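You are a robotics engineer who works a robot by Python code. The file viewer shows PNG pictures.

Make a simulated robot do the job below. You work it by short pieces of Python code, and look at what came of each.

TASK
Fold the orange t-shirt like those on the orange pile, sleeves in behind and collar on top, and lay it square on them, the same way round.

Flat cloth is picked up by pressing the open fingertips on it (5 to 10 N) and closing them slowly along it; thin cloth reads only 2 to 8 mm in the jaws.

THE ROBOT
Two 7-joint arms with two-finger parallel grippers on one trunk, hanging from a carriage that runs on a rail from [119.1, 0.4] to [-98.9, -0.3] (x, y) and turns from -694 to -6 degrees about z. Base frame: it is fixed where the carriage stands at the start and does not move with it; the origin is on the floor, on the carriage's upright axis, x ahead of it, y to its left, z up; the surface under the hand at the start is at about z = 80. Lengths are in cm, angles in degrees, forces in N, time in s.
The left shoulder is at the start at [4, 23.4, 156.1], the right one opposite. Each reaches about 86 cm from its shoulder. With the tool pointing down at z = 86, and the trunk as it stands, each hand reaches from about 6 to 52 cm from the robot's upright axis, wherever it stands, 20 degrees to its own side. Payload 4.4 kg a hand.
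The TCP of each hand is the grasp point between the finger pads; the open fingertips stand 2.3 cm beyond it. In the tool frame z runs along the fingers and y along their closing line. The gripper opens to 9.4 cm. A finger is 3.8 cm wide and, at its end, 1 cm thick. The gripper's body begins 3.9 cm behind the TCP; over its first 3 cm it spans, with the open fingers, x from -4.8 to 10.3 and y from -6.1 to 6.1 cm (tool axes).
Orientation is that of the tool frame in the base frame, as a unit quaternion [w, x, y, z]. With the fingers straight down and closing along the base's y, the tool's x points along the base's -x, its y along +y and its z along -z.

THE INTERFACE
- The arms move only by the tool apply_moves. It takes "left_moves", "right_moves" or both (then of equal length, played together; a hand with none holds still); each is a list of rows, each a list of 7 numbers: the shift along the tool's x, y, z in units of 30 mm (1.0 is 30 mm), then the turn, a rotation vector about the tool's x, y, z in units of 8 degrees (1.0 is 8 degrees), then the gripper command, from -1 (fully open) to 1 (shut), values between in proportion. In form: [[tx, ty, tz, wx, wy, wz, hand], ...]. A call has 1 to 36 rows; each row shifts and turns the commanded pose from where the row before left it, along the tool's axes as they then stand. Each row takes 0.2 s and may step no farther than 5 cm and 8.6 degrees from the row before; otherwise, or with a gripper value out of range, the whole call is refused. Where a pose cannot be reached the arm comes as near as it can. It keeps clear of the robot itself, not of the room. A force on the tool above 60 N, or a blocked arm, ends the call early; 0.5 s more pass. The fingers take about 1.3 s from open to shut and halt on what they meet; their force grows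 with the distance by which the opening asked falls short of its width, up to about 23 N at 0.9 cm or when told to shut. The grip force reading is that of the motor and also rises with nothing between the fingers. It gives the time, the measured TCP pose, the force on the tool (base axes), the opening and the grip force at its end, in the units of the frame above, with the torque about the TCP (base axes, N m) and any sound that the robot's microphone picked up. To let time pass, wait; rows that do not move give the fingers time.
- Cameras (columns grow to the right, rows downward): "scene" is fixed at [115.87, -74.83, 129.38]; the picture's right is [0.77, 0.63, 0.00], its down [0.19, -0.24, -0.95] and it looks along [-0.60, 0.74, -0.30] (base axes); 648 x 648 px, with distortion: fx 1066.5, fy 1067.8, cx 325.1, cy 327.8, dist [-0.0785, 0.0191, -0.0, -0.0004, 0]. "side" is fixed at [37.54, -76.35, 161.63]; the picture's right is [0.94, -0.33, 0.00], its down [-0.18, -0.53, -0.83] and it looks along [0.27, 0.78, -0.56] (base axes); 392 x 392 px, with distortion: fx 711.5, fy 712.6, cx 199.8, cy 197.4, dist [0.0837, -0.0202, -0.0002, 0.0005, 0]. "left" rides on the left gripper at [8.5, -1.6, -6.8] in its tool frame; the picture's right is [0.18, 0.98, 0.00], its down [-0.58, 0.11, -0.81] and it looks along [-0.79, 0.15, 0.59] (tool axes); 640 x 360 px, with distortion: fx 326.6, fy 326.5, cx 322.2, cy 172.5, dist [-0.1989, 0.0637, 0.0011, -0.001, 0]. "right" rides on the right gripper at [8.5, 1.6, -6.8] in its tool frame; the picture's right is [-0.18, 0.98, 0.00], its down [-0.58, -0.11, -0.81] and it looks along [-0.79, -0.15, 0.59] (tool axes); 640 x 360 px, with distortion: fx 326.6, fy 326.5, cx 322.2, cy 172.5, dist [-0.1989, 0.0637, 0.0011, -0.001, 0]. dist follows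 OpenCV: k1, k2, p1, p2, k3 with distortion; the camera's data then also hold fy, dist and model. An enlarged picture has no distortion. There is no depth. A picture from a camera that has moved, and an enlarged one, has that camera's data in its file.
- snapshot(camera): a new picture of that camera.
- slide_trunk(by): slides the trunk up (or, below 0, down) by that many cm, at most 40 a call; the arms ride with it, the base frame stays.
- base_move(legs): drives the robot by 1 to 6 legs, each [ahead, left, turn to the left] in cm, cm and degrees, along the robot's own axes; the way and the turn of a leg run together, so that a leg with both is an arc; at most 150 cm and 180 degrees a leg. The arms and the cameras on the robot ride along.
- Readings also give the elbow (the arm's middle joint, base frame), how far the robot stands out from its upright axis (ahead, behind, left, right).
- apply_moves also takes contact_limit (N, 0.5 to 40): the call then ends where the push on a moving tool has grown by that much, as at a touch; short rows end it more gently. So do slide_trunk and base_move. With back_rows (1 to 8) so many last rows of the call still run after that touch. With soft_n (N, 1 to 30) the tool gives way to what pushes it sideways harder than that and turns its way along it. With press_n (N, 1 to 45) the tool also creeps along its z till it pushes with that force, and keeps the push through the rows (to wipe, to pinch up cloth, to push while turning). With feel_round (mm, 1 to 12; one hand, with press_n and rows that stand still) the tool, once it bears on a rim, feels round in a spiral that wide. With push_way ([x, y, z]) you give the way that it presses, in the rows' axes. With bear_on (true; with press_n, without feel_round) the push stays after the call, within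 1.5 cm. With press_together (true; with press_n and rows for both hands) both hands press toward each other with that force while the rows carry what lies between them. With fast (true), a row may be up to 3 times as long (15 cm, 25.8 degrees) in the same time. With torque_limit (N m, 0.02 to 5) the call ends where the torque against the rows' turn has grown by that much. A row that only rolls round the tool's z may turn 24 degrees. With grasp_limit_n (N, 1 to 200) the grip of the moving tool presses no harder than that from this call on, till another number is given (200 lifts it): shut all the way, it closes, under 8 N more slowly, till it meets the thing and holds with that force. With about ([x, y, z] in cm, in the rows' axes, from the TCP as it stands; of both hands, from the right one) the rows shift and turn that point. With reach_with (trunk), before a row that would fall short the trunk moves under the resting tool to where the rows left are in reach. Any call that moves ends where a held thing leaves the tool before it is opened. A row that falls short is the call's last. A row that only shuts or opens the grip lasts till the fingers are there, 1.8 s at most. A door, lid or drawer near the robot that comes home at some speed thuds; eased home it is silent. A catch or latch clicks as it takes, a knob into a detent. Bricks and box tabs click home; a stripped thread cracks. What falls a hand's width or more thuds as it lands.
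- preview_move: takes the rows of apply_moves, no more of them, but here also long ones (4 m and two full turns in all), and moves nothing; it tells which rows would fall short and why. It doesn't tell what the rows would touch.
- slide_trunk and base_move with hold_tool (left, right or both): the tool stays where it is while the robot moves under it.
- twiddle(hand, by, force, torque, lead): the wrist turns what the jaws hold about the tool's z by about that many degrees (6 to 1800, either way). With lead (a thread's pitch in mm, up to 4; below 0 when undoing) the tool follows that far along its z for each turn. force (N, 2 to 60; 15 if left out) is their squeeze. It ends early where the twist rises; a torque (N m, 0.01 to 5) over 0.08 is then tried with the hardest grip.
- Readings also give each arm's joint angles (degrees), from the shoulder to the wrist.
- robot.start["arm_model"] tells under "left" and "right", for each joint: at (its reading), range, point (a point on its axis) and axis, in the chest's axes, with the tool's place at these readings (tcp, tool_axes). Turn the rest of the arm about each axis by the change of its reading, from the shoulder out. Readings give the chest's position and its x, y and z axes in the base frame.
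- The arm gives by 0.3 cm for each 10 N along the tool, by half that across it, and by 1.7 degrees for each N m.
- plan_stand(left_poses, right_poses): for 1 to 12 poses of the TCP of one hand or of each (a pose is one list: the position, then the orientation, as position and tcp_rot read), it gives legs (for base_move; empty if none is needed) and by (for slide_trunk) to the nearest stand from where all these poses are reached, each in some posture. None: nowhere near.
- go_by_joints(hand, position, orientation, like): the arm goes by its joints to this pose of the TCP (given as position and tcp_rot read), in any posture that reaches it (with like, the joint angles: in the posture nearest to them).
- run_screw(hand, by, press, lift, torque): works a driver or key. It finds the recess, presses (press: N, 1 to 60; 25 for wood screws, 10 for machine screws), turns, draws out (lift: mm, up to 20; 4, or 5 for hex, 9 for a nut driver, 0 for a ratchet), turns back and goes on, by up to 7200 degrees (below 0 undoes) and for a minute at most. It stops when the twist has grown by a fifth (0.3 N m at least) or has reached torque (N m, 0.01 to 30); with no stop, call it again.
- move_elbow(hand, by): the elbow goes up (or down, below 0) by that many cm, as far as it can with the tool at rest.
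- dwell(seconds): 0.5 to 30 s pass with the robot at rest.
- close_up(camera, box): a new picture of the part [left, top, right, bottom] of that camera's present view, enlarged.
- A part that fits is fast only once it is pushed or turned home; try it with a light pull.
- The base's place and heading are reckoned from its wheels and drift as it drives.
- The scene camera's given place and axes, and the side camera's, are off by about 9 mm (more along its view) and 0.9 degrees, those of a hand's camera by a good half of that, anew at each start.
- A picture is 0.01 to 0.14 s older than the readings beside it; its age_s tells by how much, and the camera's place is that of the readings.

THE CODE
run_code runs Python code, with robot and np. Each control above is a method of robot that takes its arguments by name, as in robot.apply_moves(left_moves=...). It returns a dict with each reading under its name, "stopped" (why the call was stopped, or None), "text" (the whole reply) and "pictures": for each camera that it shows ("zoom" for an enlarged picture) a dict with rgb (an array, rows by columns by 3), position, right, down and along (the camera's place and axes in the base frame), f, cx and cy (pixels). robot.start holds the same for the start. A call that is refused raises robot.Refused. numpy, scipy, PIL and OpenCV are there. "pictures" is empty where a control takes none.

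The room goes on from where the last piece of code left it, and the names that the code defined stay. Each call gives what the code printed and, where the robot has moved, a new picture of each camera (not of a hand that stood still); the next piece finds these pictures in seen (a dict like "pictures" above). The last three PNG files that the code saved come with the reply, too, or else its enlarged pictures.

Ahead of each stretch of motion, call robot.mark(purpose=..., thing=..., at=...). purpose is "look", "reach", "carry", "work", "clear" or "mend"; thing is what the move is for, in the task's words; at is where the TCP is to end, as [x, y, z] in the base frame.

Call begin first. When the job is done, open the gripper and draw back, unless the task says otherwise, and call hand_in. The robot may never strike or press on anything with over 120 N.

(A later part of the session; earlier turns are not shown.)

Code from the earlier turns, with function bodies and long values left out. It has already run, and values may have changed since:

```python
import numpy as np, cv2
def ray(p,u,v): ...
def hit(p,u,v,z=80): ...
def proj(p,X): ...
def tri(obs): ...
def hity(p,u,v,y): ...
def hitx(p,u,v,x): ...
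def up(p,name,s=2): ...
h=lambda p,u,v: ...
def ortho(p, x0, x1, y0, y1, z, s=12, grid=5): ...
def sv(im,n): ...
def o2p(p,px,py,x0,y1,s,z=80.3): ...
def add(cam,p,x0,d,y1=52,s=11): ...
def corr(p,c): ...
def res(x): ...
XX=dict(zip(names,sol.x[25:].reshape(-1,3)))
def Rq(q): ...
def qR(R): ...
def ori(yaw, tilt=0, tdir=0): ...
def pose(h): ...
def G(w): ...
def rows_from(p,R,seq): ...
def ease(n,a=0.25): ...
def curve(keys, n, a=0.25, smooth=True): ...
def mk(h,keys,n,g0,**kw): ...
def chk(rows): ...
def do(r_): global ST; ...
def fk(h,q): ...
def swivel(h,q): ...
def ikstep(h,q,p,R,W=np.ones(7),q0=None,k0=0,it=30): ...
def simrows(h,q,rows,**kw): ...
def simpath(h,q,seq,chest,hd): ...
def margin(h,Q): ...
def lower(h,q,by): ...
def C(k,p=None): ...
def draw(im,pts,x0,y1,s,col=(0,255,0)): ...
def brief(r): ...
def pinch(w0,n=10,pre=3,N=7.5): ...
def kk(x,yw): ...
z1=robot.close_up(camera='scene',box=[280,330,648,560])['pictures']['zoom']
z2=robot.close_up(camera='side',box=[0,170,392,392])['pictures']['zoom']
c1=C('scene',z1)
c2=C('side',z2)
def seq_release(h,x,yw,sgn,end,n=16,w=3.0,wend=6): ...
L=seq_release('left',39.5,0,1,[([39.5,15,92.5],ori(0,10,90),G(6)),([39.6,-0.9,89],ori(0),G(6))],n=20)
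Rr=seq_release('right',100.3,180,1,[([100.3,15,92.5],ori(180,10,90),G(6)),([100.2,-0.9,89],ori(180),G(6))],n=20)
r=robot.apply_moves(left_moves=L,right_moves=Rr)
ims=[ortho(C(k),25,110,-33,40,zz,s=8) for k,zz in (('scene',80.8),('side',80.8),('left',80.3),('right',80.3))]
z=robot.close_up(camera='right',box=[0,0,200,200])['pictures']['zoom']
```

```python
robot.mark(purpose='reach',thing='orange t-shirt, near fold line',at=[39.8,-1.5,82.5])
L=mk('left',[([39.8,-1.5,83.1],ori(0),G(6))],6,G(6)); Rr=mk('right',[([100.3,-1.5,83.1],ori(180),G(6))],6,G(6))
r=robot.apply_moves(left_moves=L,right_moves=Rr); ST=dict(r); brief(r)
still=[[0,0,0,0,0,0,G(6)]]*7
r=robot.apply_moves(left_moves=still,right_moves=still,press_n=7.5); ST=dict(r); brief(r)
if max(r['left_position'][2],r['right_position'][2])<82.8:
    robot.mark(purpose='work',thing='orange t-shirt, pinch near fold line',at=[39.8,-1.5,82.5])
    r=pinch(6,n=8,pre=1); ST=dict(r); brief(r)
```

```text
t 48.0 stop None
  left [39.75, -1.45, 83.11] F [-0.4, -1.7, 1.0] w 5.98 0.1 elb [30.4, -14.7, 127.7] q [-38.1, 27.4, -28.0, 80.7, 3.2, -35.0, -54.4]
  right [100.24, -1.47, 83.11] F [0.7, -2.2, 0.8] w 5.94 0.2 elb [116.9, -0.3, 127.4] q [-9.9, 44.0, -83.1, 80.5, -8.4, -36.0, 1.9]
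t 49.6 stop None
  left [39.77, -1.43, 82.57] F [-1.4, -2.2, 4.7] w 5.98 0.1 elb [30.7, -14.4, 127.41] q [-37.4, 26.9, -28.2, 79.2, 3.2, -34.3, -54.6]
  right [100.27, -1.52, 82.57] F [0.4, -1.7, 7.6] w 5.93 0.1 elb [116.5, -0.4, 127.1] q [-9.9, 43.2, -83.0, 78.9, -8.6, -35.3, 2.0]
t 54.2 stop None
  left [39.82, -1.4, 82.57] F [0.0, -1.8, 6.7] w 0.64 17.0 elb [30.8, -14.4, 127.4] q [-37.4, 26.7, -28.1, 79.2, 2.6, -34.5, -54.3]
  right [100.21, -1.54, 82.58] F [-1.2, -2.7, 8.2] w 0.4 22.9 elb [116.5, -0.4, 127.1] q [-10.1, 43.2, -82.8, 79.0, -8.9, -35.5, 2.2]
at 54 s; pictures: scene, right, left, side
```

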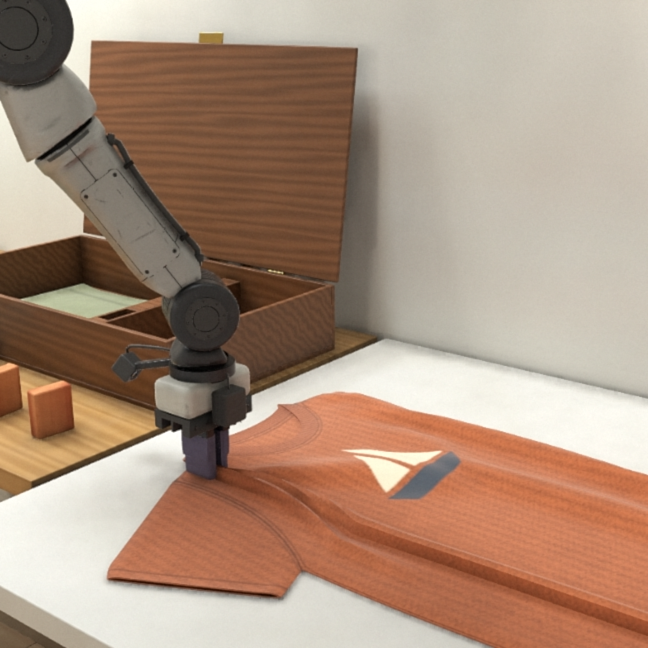

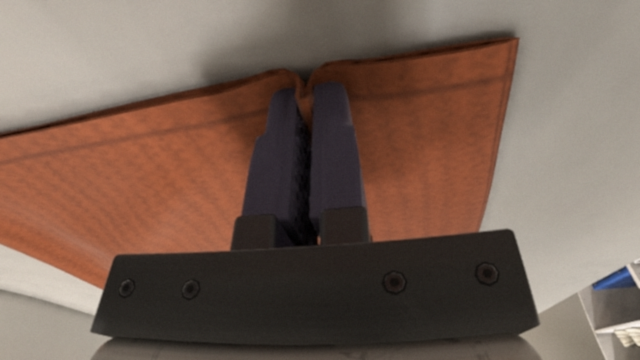

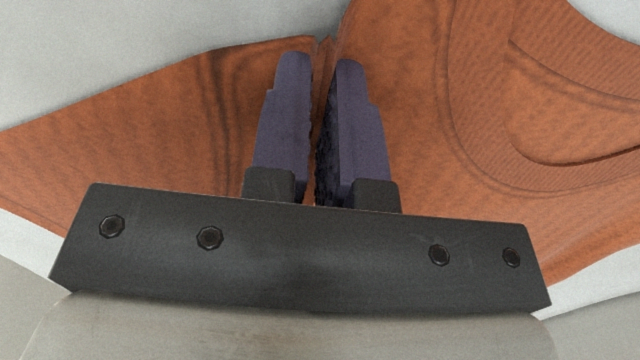

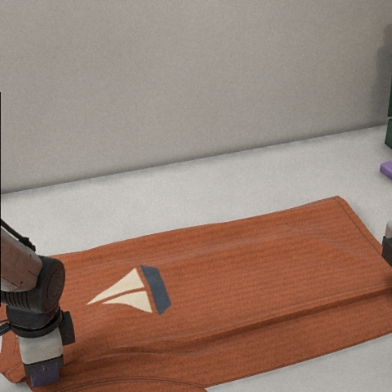

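```python
z=robot.close_up(camera='right',box=[250,50,370,130])['pictures']['zoom']; up(z,'b.png',1)
z=robot.close_up(camera='left',box=[260,10,390,110])['pictures']['zoom']; up(z,'c.png',1)
ims=[ortho(C(k),25,110,-33,40,zz,s=8) for k,zz in (('scene',80.8),('side',80.8))]
sv(np.hstack(ims),'a.png')
```

```text
at 54 s; pictures: b.png, c.png, a.png
```

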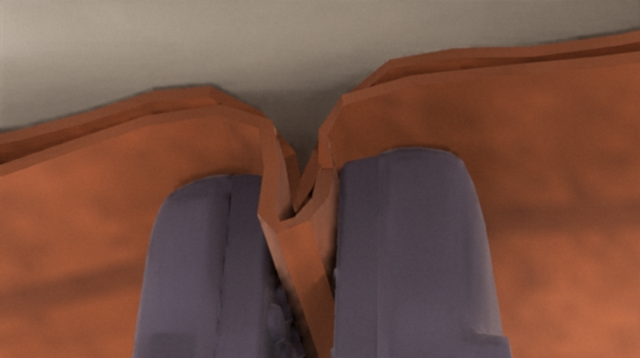

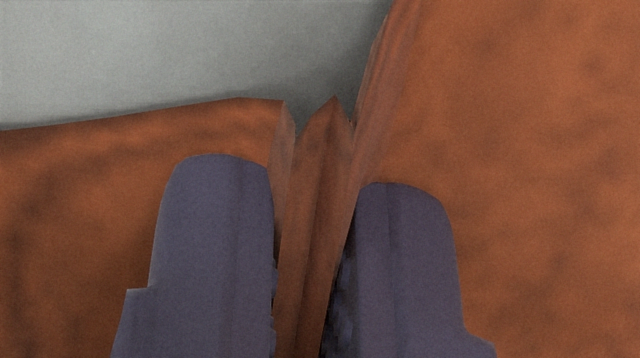

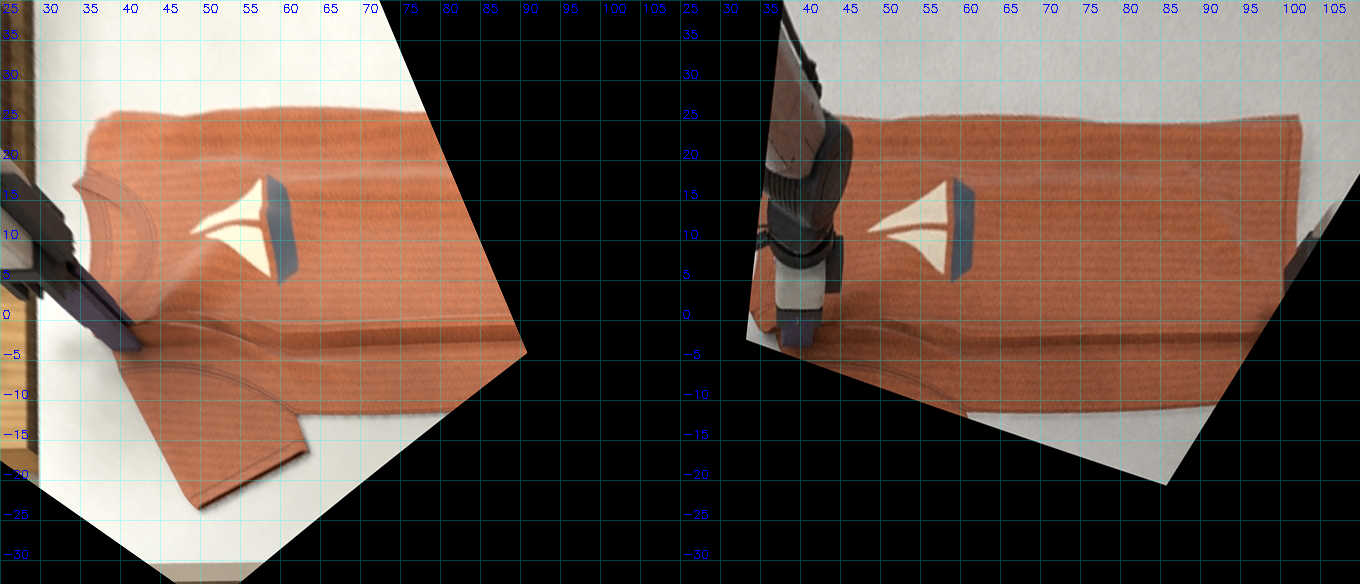

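```python
robot.mark(purpose='work',thing='orange t-shirt, fold near side and sleeve behind',at=[39.8,23.5,106.8])
def kk(x,yw): return [([x,y,z],ori(yw),1) for y,z in [(-0.9,84.5),(1.5,87.7),(6.8,93.4),(14.8,100.4),(23.5,106.8)]]
L=mk('left',kk(39.75,0),22,1); Rr=mk('right',kk(100.35,180),22,1)
print(chk(L),robot.preview_move(left_moves=L,right_moves=Rr)['text'])
r=robot.apply_moves(left_moves=L,right_moves=Rr); ST=dict(r); brief(r)
```

```text
(np.float64(1.9556835513522697), np.float64(0.10593775980807466)) every row is in reach
t 59.1 stop None
  left [39.66, 23.44, 106.52] F [0.9, -3.6, -2.3] w 0.62 16.6 elb [22.2, -3.6, 128.3] q [-21.3, 41.6, -20.3, 123.0, 26.9, -85.3, -54.6]
  right [100.48, 23.52, 106.6] F [0.4, -2.9, -0.1] w 0.38 23.2 elb [125.9, 11.1, 139.1] q [19.6, 65.5, -77.5, 122.9, 34.4, -64.5, -22.3]
at 59 s; pictures: scene, right, left, side
```

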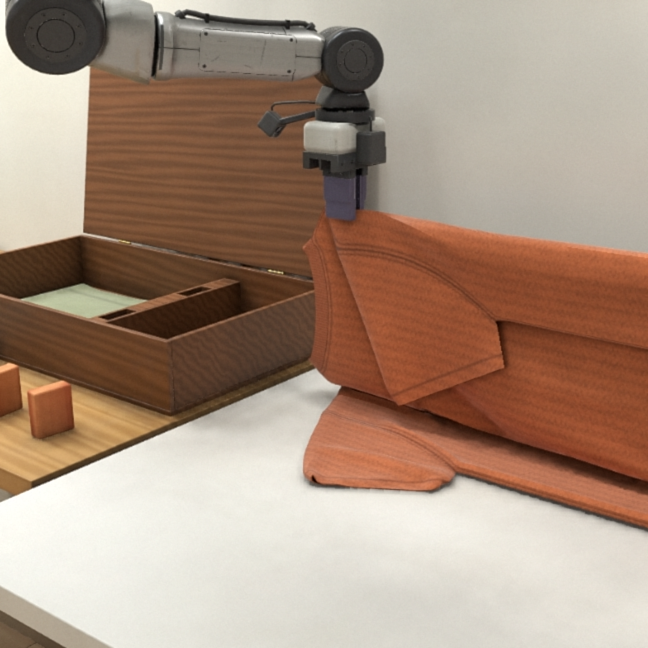

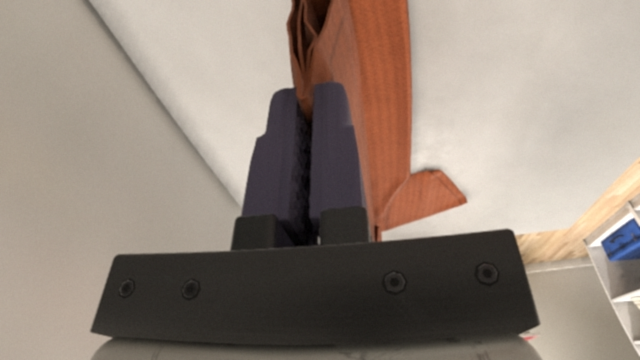

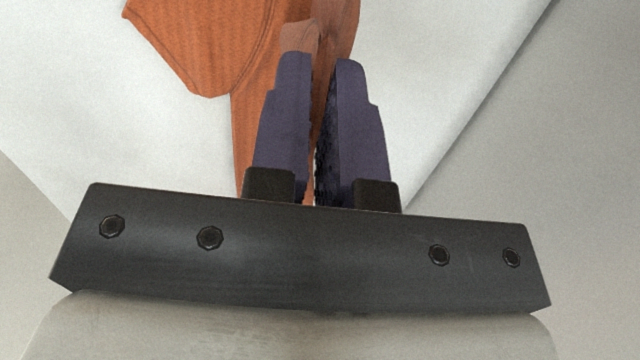

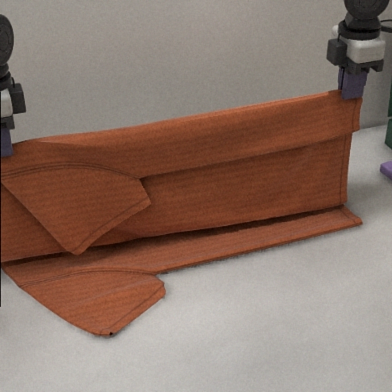

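```python
z1=robot.close_up(camera='scene',box=[280,300,540,520])['pictures']['zoom']; up(z1,'b.png',2)
z2=robot.close_up(camera='side',box=[0,130,220,350])['pictures']['zoom']; up(z2,'c.png',3)
ims=[ortho(C(k),25,110,-10,40,zz,s=8) for k,zz in (('scene',80.5),('side',80.5),('left',80.5),('right',80.5))]
sv(np.vstack([np.hstack(ims[:2]),np.hstack(ims[2:])]),'a.png')
print('tip',tri([(C('scene'),398,405),(C('side'),78,255)]),'corner',tri([(C('scene'),503,367),(C('side'),151,203)]),'armpit',tri([(C('scene'),498,321),(C('side'),139,179)]))
```

```text
tip (array([49.16, 21.13, 83.11]), [np.float64(0.02), np.float64(0.02)]) corner (array([62.64, 21.45, 90.77]), [np.float64(0.02), np.float64(0.02)]) armpit (array([61.06, 22.63, 95.36]), [np.float64(0.02), np.float64(0.02)])
at 65 s; pictures: b.png, c.png, a.png
```

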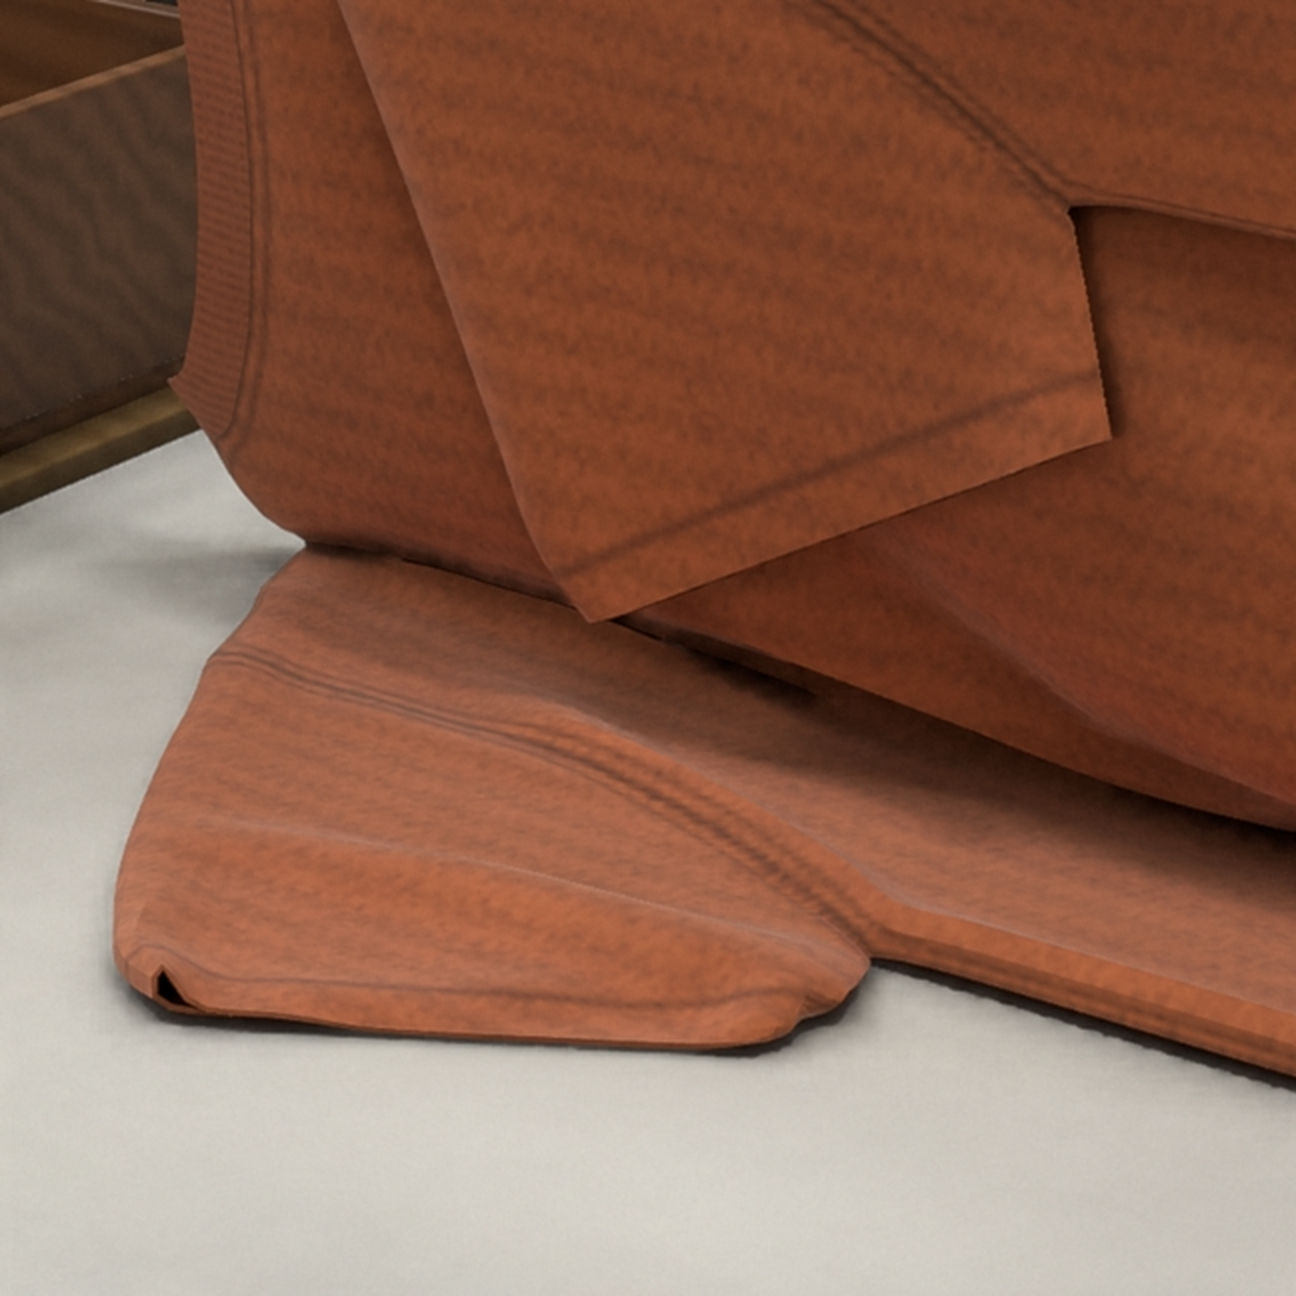

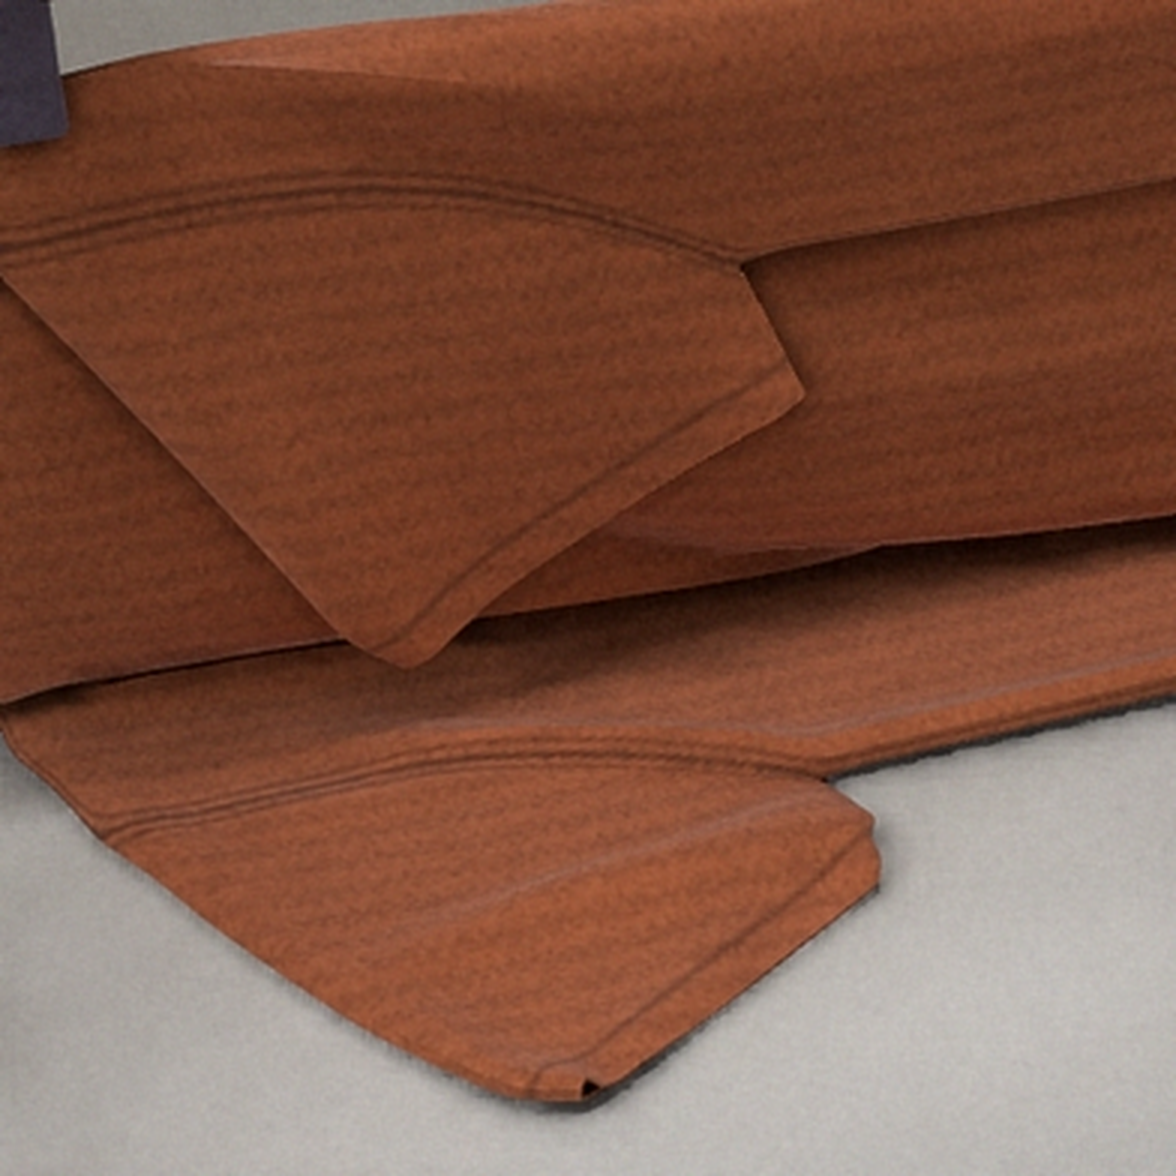

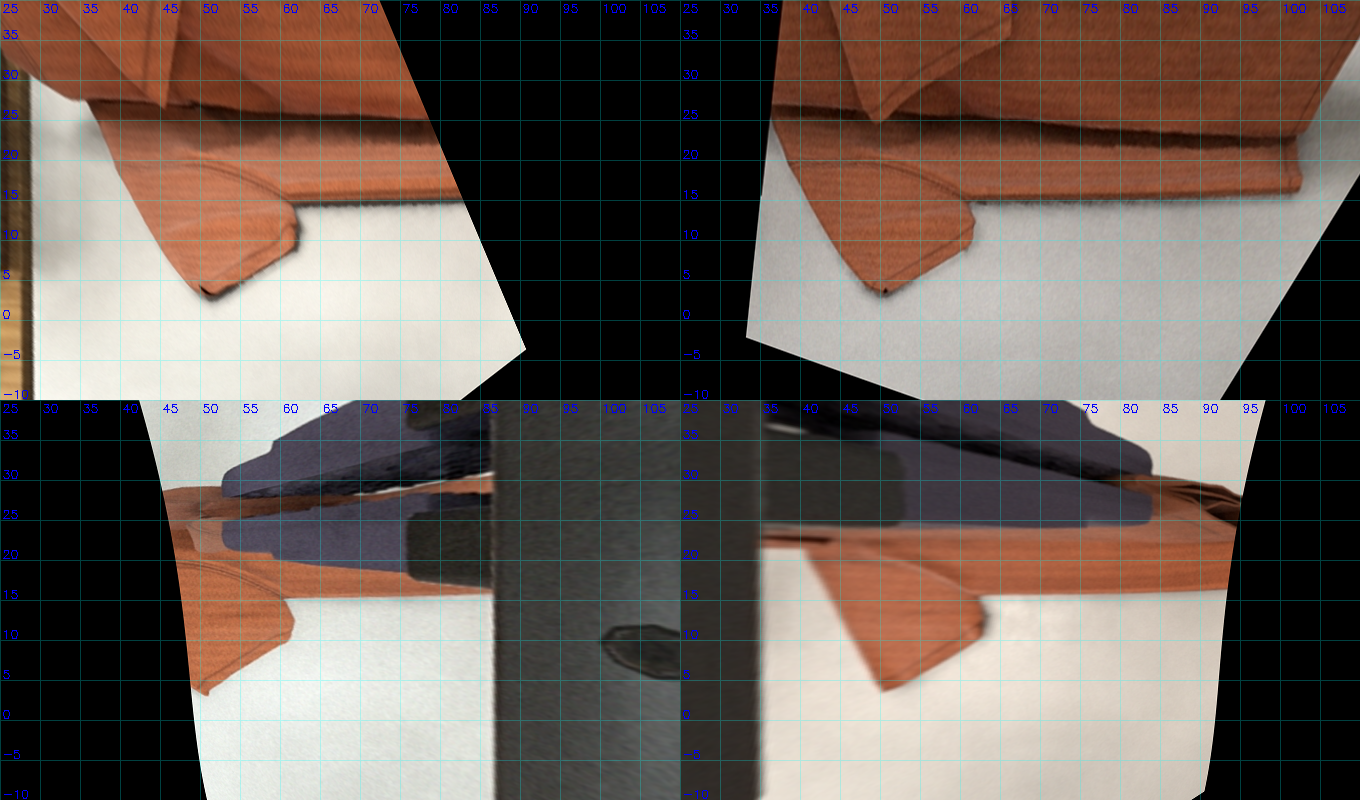

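```python
z1=robot.close_up(camera='right',box=[250,0,420,130])['pictures']['zoom']; up(z1,'b.png',2)
z2=robot.close_up(camera='side',box=[240,80,392,250])['pictures']['zoom']; up(z2,'c.png',3)
```

```text
at 70 s; pictures: b.png, c.png
```

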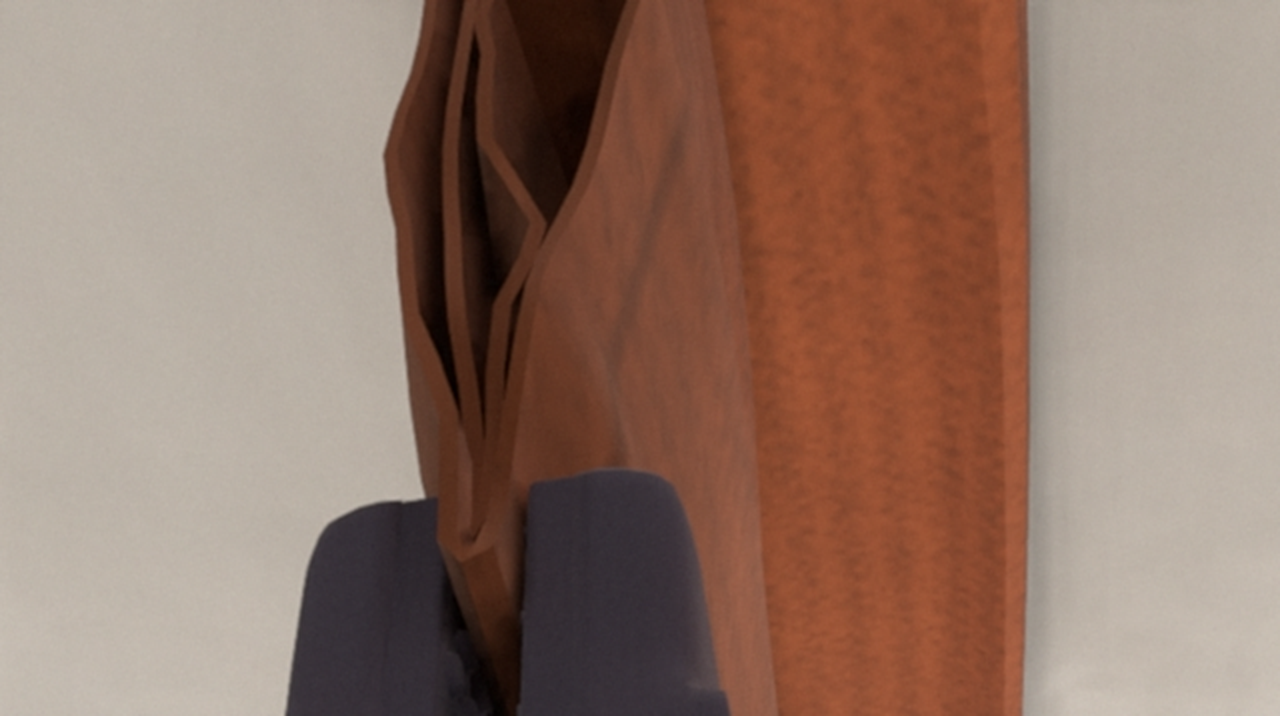

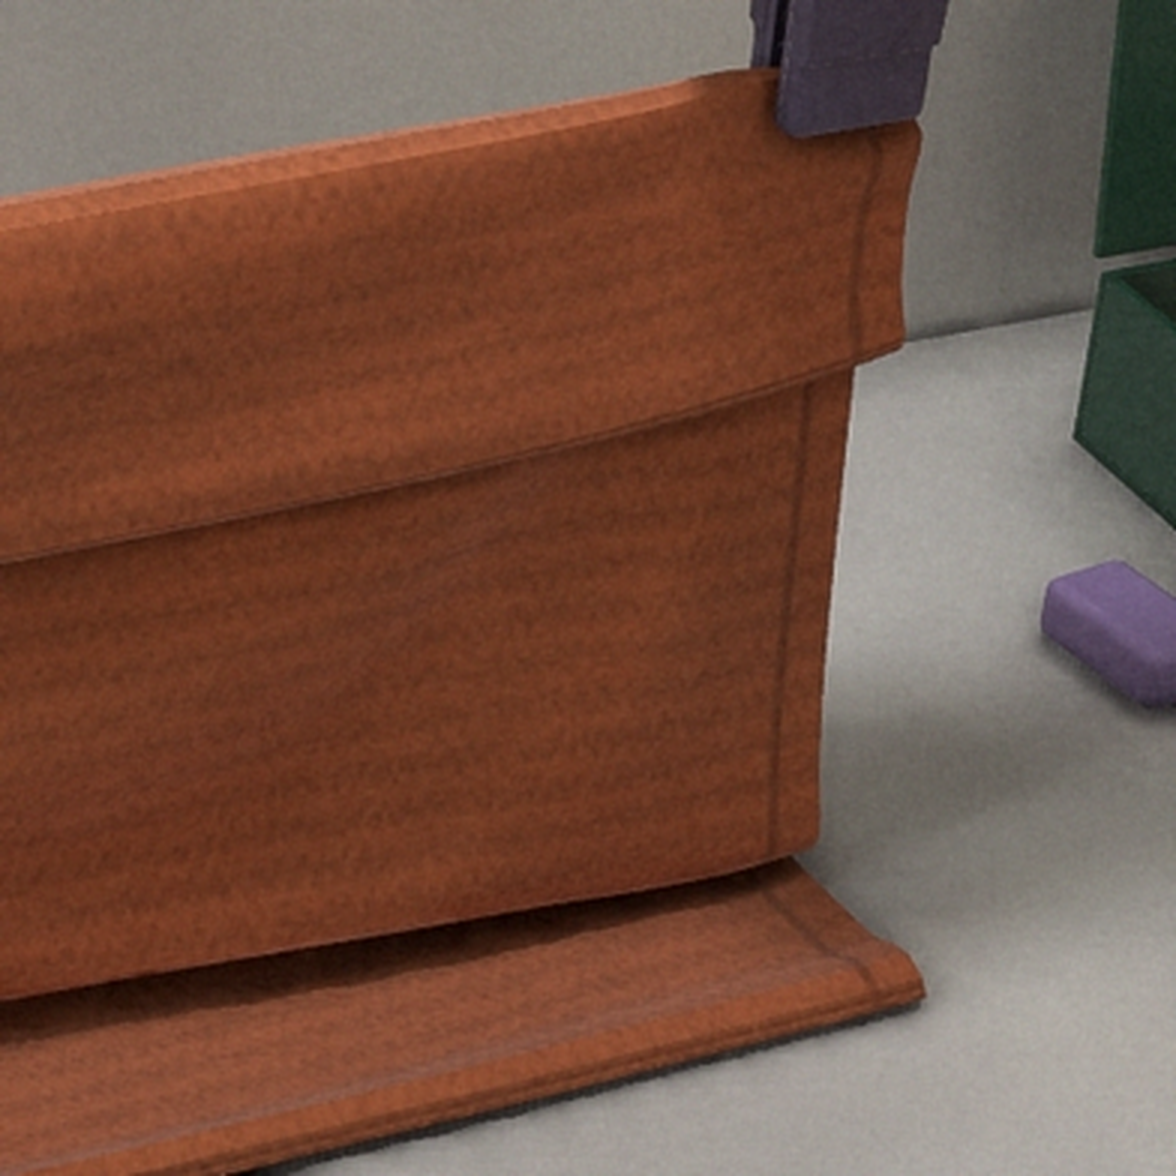

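```python
def kk(x,yw,T=35): return [([x,y,z],ori(yw,t,-90),1) for y,z,t in [(22.7,104.0,0),(17.5,101.0,2),(10,93.2,14),(2.0,85.4,T-5),(-2.6,83.6,T)]]
L=mk('left',kk(39.7,0),28,1); Rr=mk('right',kk(100.4,180),28,1)
for h_,rows in (('left',L),('right',Rr)):
    Q=simrows(h_,ST[h_+'_joint angles'],rows); print(h_,Q[-1],np.abs(np.diff(Q,axis=0)).max(0),margin(h_,Q))
print(chk(L),robot.preview_move(left_moves=L,right_moves=Rr)['text'])
```

```text
left [-45.74   1.96   8.74  66.98 -33.93  16.36 -56.76] [2.6  4.05 4.39 3.98 4.32 6.6  1.89] [ 19.  25. 125.  22. 130.  30. 115.]
right [-22.18  36.77 -75.98  66.63 -75.42 -49.66  51.54] [2.47 2.06 0.98 4.   6.71 1.48 5.43] [ 44.  60.  66.  22.  89.  51. 120.]
(np.float64(1.7133016644781276), np.float64(2.219740486416587)) every row is in reach
at 70 s; pictures: scene, side
```

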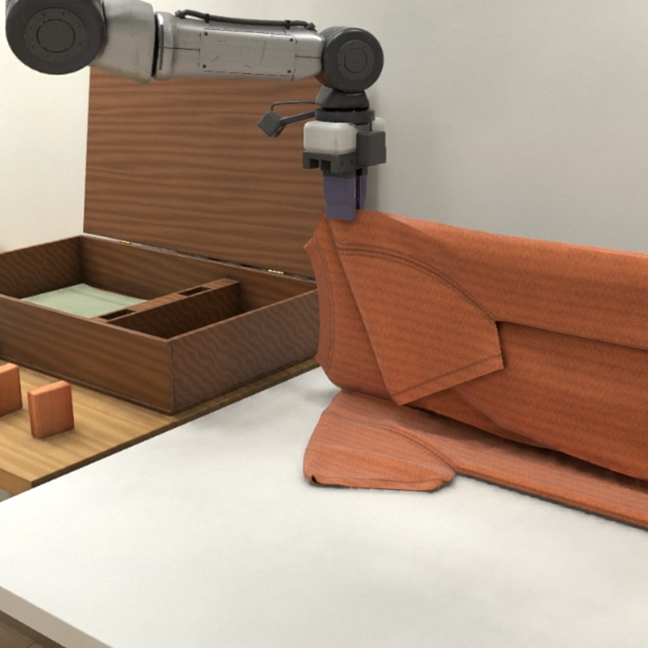

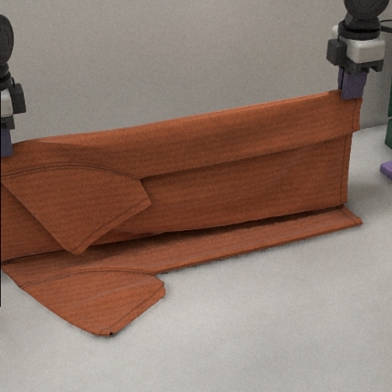

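```python
robot.mark(purpose='work',thing='orange t-shirt, fold near side and sleeve behind',at=[39.7,-2.6,83.6])
r=robot.apply_moves(left_moves=L[:13],right_moves=Rr[:13]); ST=dict(r); brief(r)
z1=robot.close_up(camera='scene',box=[230,270,540,520])['pictures']['zoom']
```

```text
t 72.6 stop None
  left [39.78, 12.21, 95.61] F [-0.9, -0.4, 0.3] w 0.62 16.6 elb [25.1, -13.3, 130.3] q [-39.3, 36.2, -22.2, 110.2, 5.4, -51.4, -51.8]
  right [100.33, 12.29, 95.62] F [-0.7, -0.9, 2.0] w 0.38 22.8 elb [123.6, 4.3, 134.1] q [-1.6, 58.8, -79.6, 110.1, -3.8, -50.4, -2.9]
at 73 s; pictures: scene, right, left, side, 067_zoom.png
```

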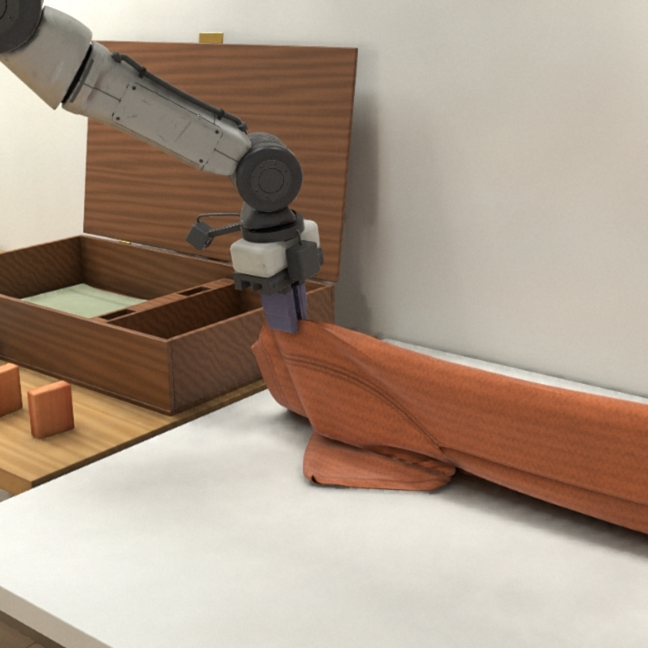

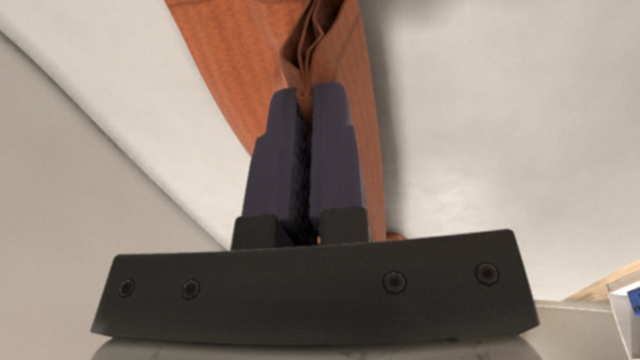

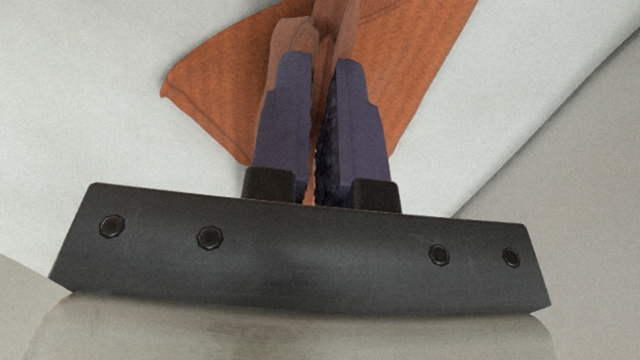

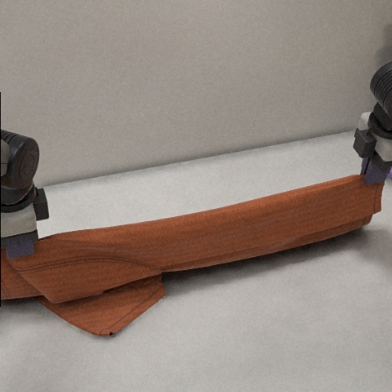

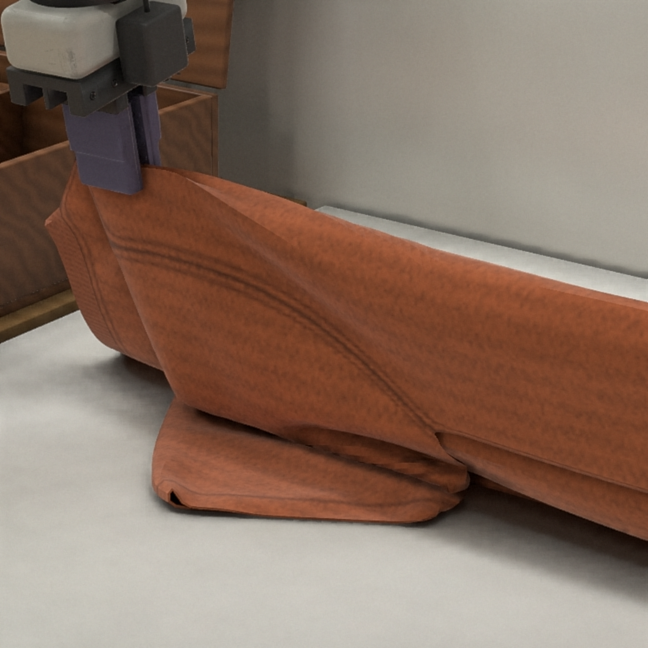

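```python
z1=robot.close_up(camera='scene',box=[340,400,480,510])['pictures']['zoom']; up(z1,'b.png',1)
z2=robot.close_up(camera='side',box=[60,230,190,340])['pictures']['zoom']; up(z2,'c.png',2)
```

```text
at 74 s; pictures: b.png, c.png
```

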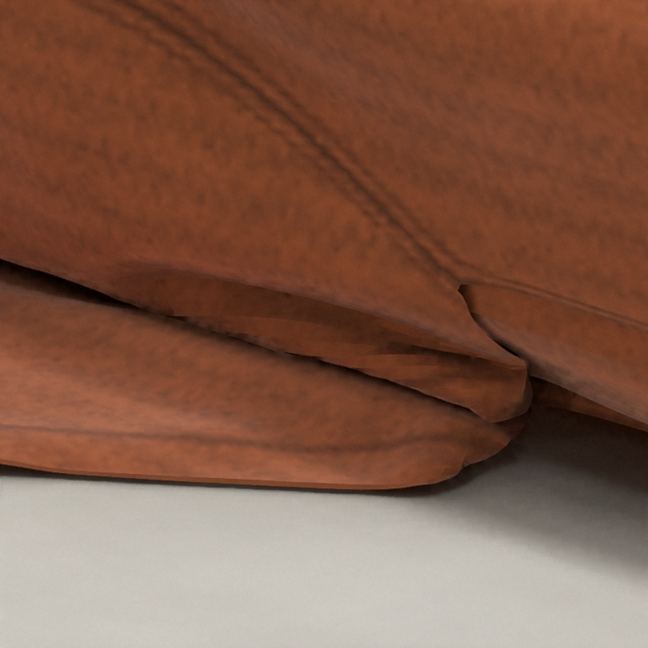

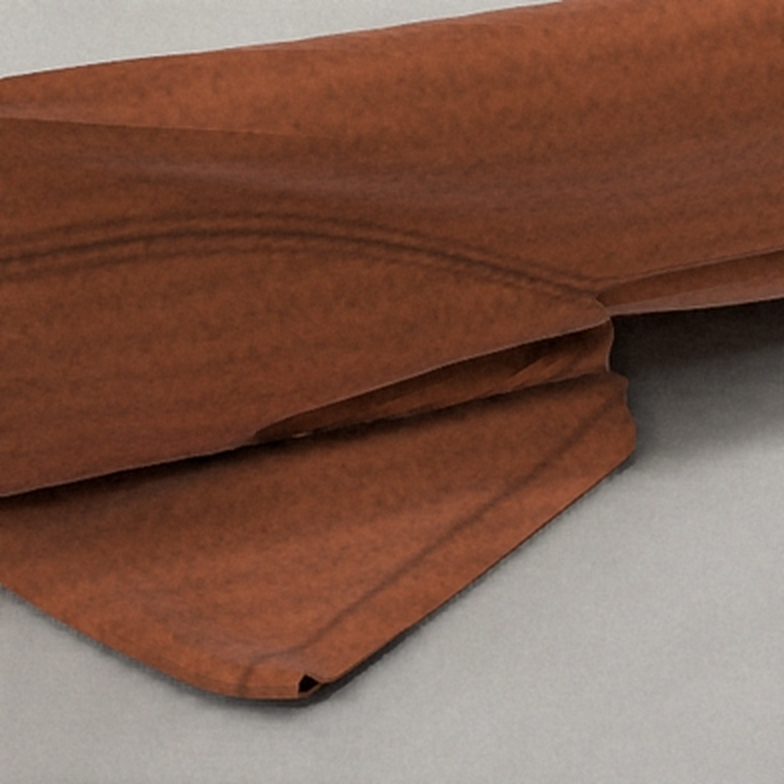

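```python
def kk(x,yw,T=35): return [([x,y,z],ori(yw,t,-90),1) for y,z,t in [(7.0,91.0,18),(1.3,85.8,T-5),(-2.9,83.6,T)]]
L=mk('left',kk(39.7,0),15,1); Rr=mk('right',kk(100.4,180),15,1)
print(chk(L))
r=robot.apply_moves(left_moves=L,right_moves=Rr); ST=dict(r); brief(r)
ims=[ortho(C(k),25,110,-15,40,zz,s=8) for k,zz in (('scene',81.3),('side',81.3))]
```

```text
(np.float64(1.598112364290967), np.float64(2.4548495403916393))
t 77.1 stop None
  left [39.72, -2.88, 83.62] F [0.4, -0.2, -1.7] w 0.58 16.0 elb [45.0, -20.7, 128.0] q [-46.2, 1.2, 9.8, 67.3, -36.1, 16.8, -55.6]
  right [100.33, -2.97, 83.7] F [-0.9, 2.4, 3.0] w 0.38 23.0 elb [113.3, -7.3, 126.6] q [-22.8, 37.0, -76.0, 67.2, -75.4, -50.0, 51.3]
at 77 s; pictures: scene, right, left, side
```

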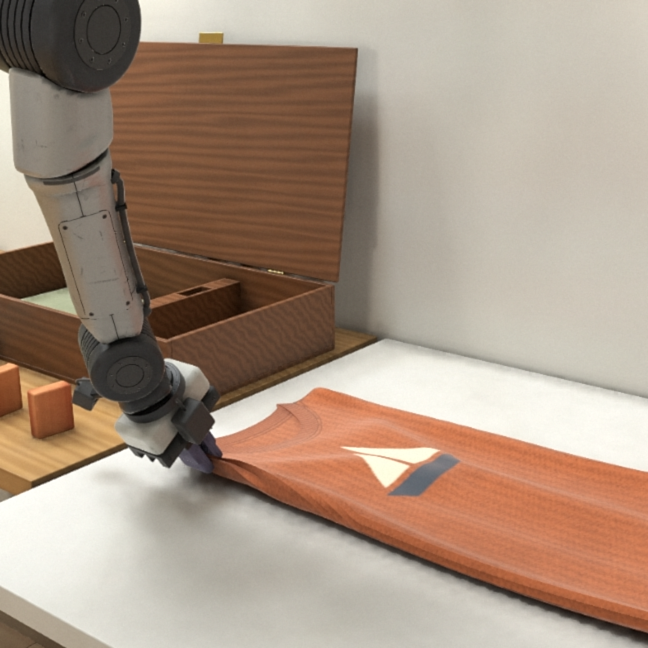

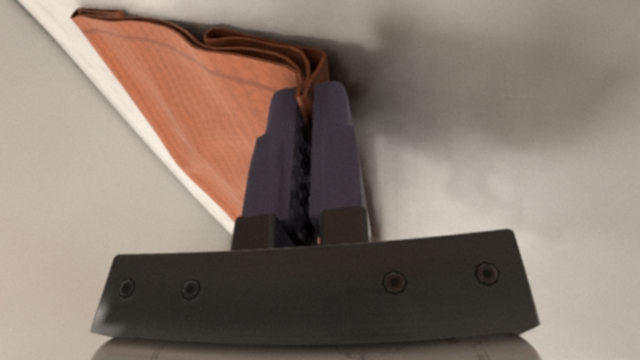

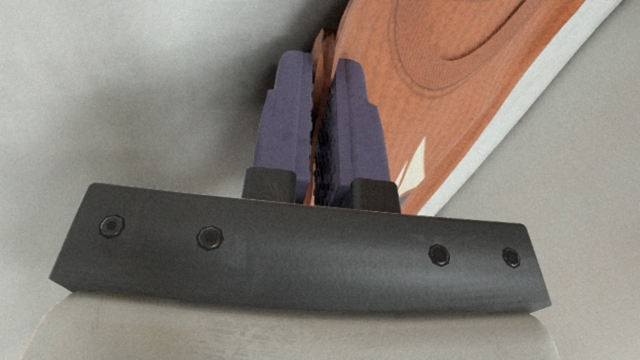

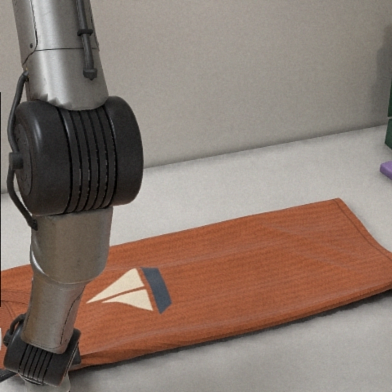

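```python
ims=[ortho(C(k),25,110,-15,40,zz,s=12) for k,zz in (('scene',81.3),('side',81.3))]
sv(np.vstack(ims),'a.png')
z1=robot.close_up(camera='right',box=[60,0,370,140])['pictures']['zoom']; up(z1,'b.png',2)
z2=robot.close_up(camera='scene',box=[170,360,520,620])['pictures']['zoom']; up(z2,'c.png',2)
```

```text
at 82 s; pictures: a.png, b.png, c.png
```

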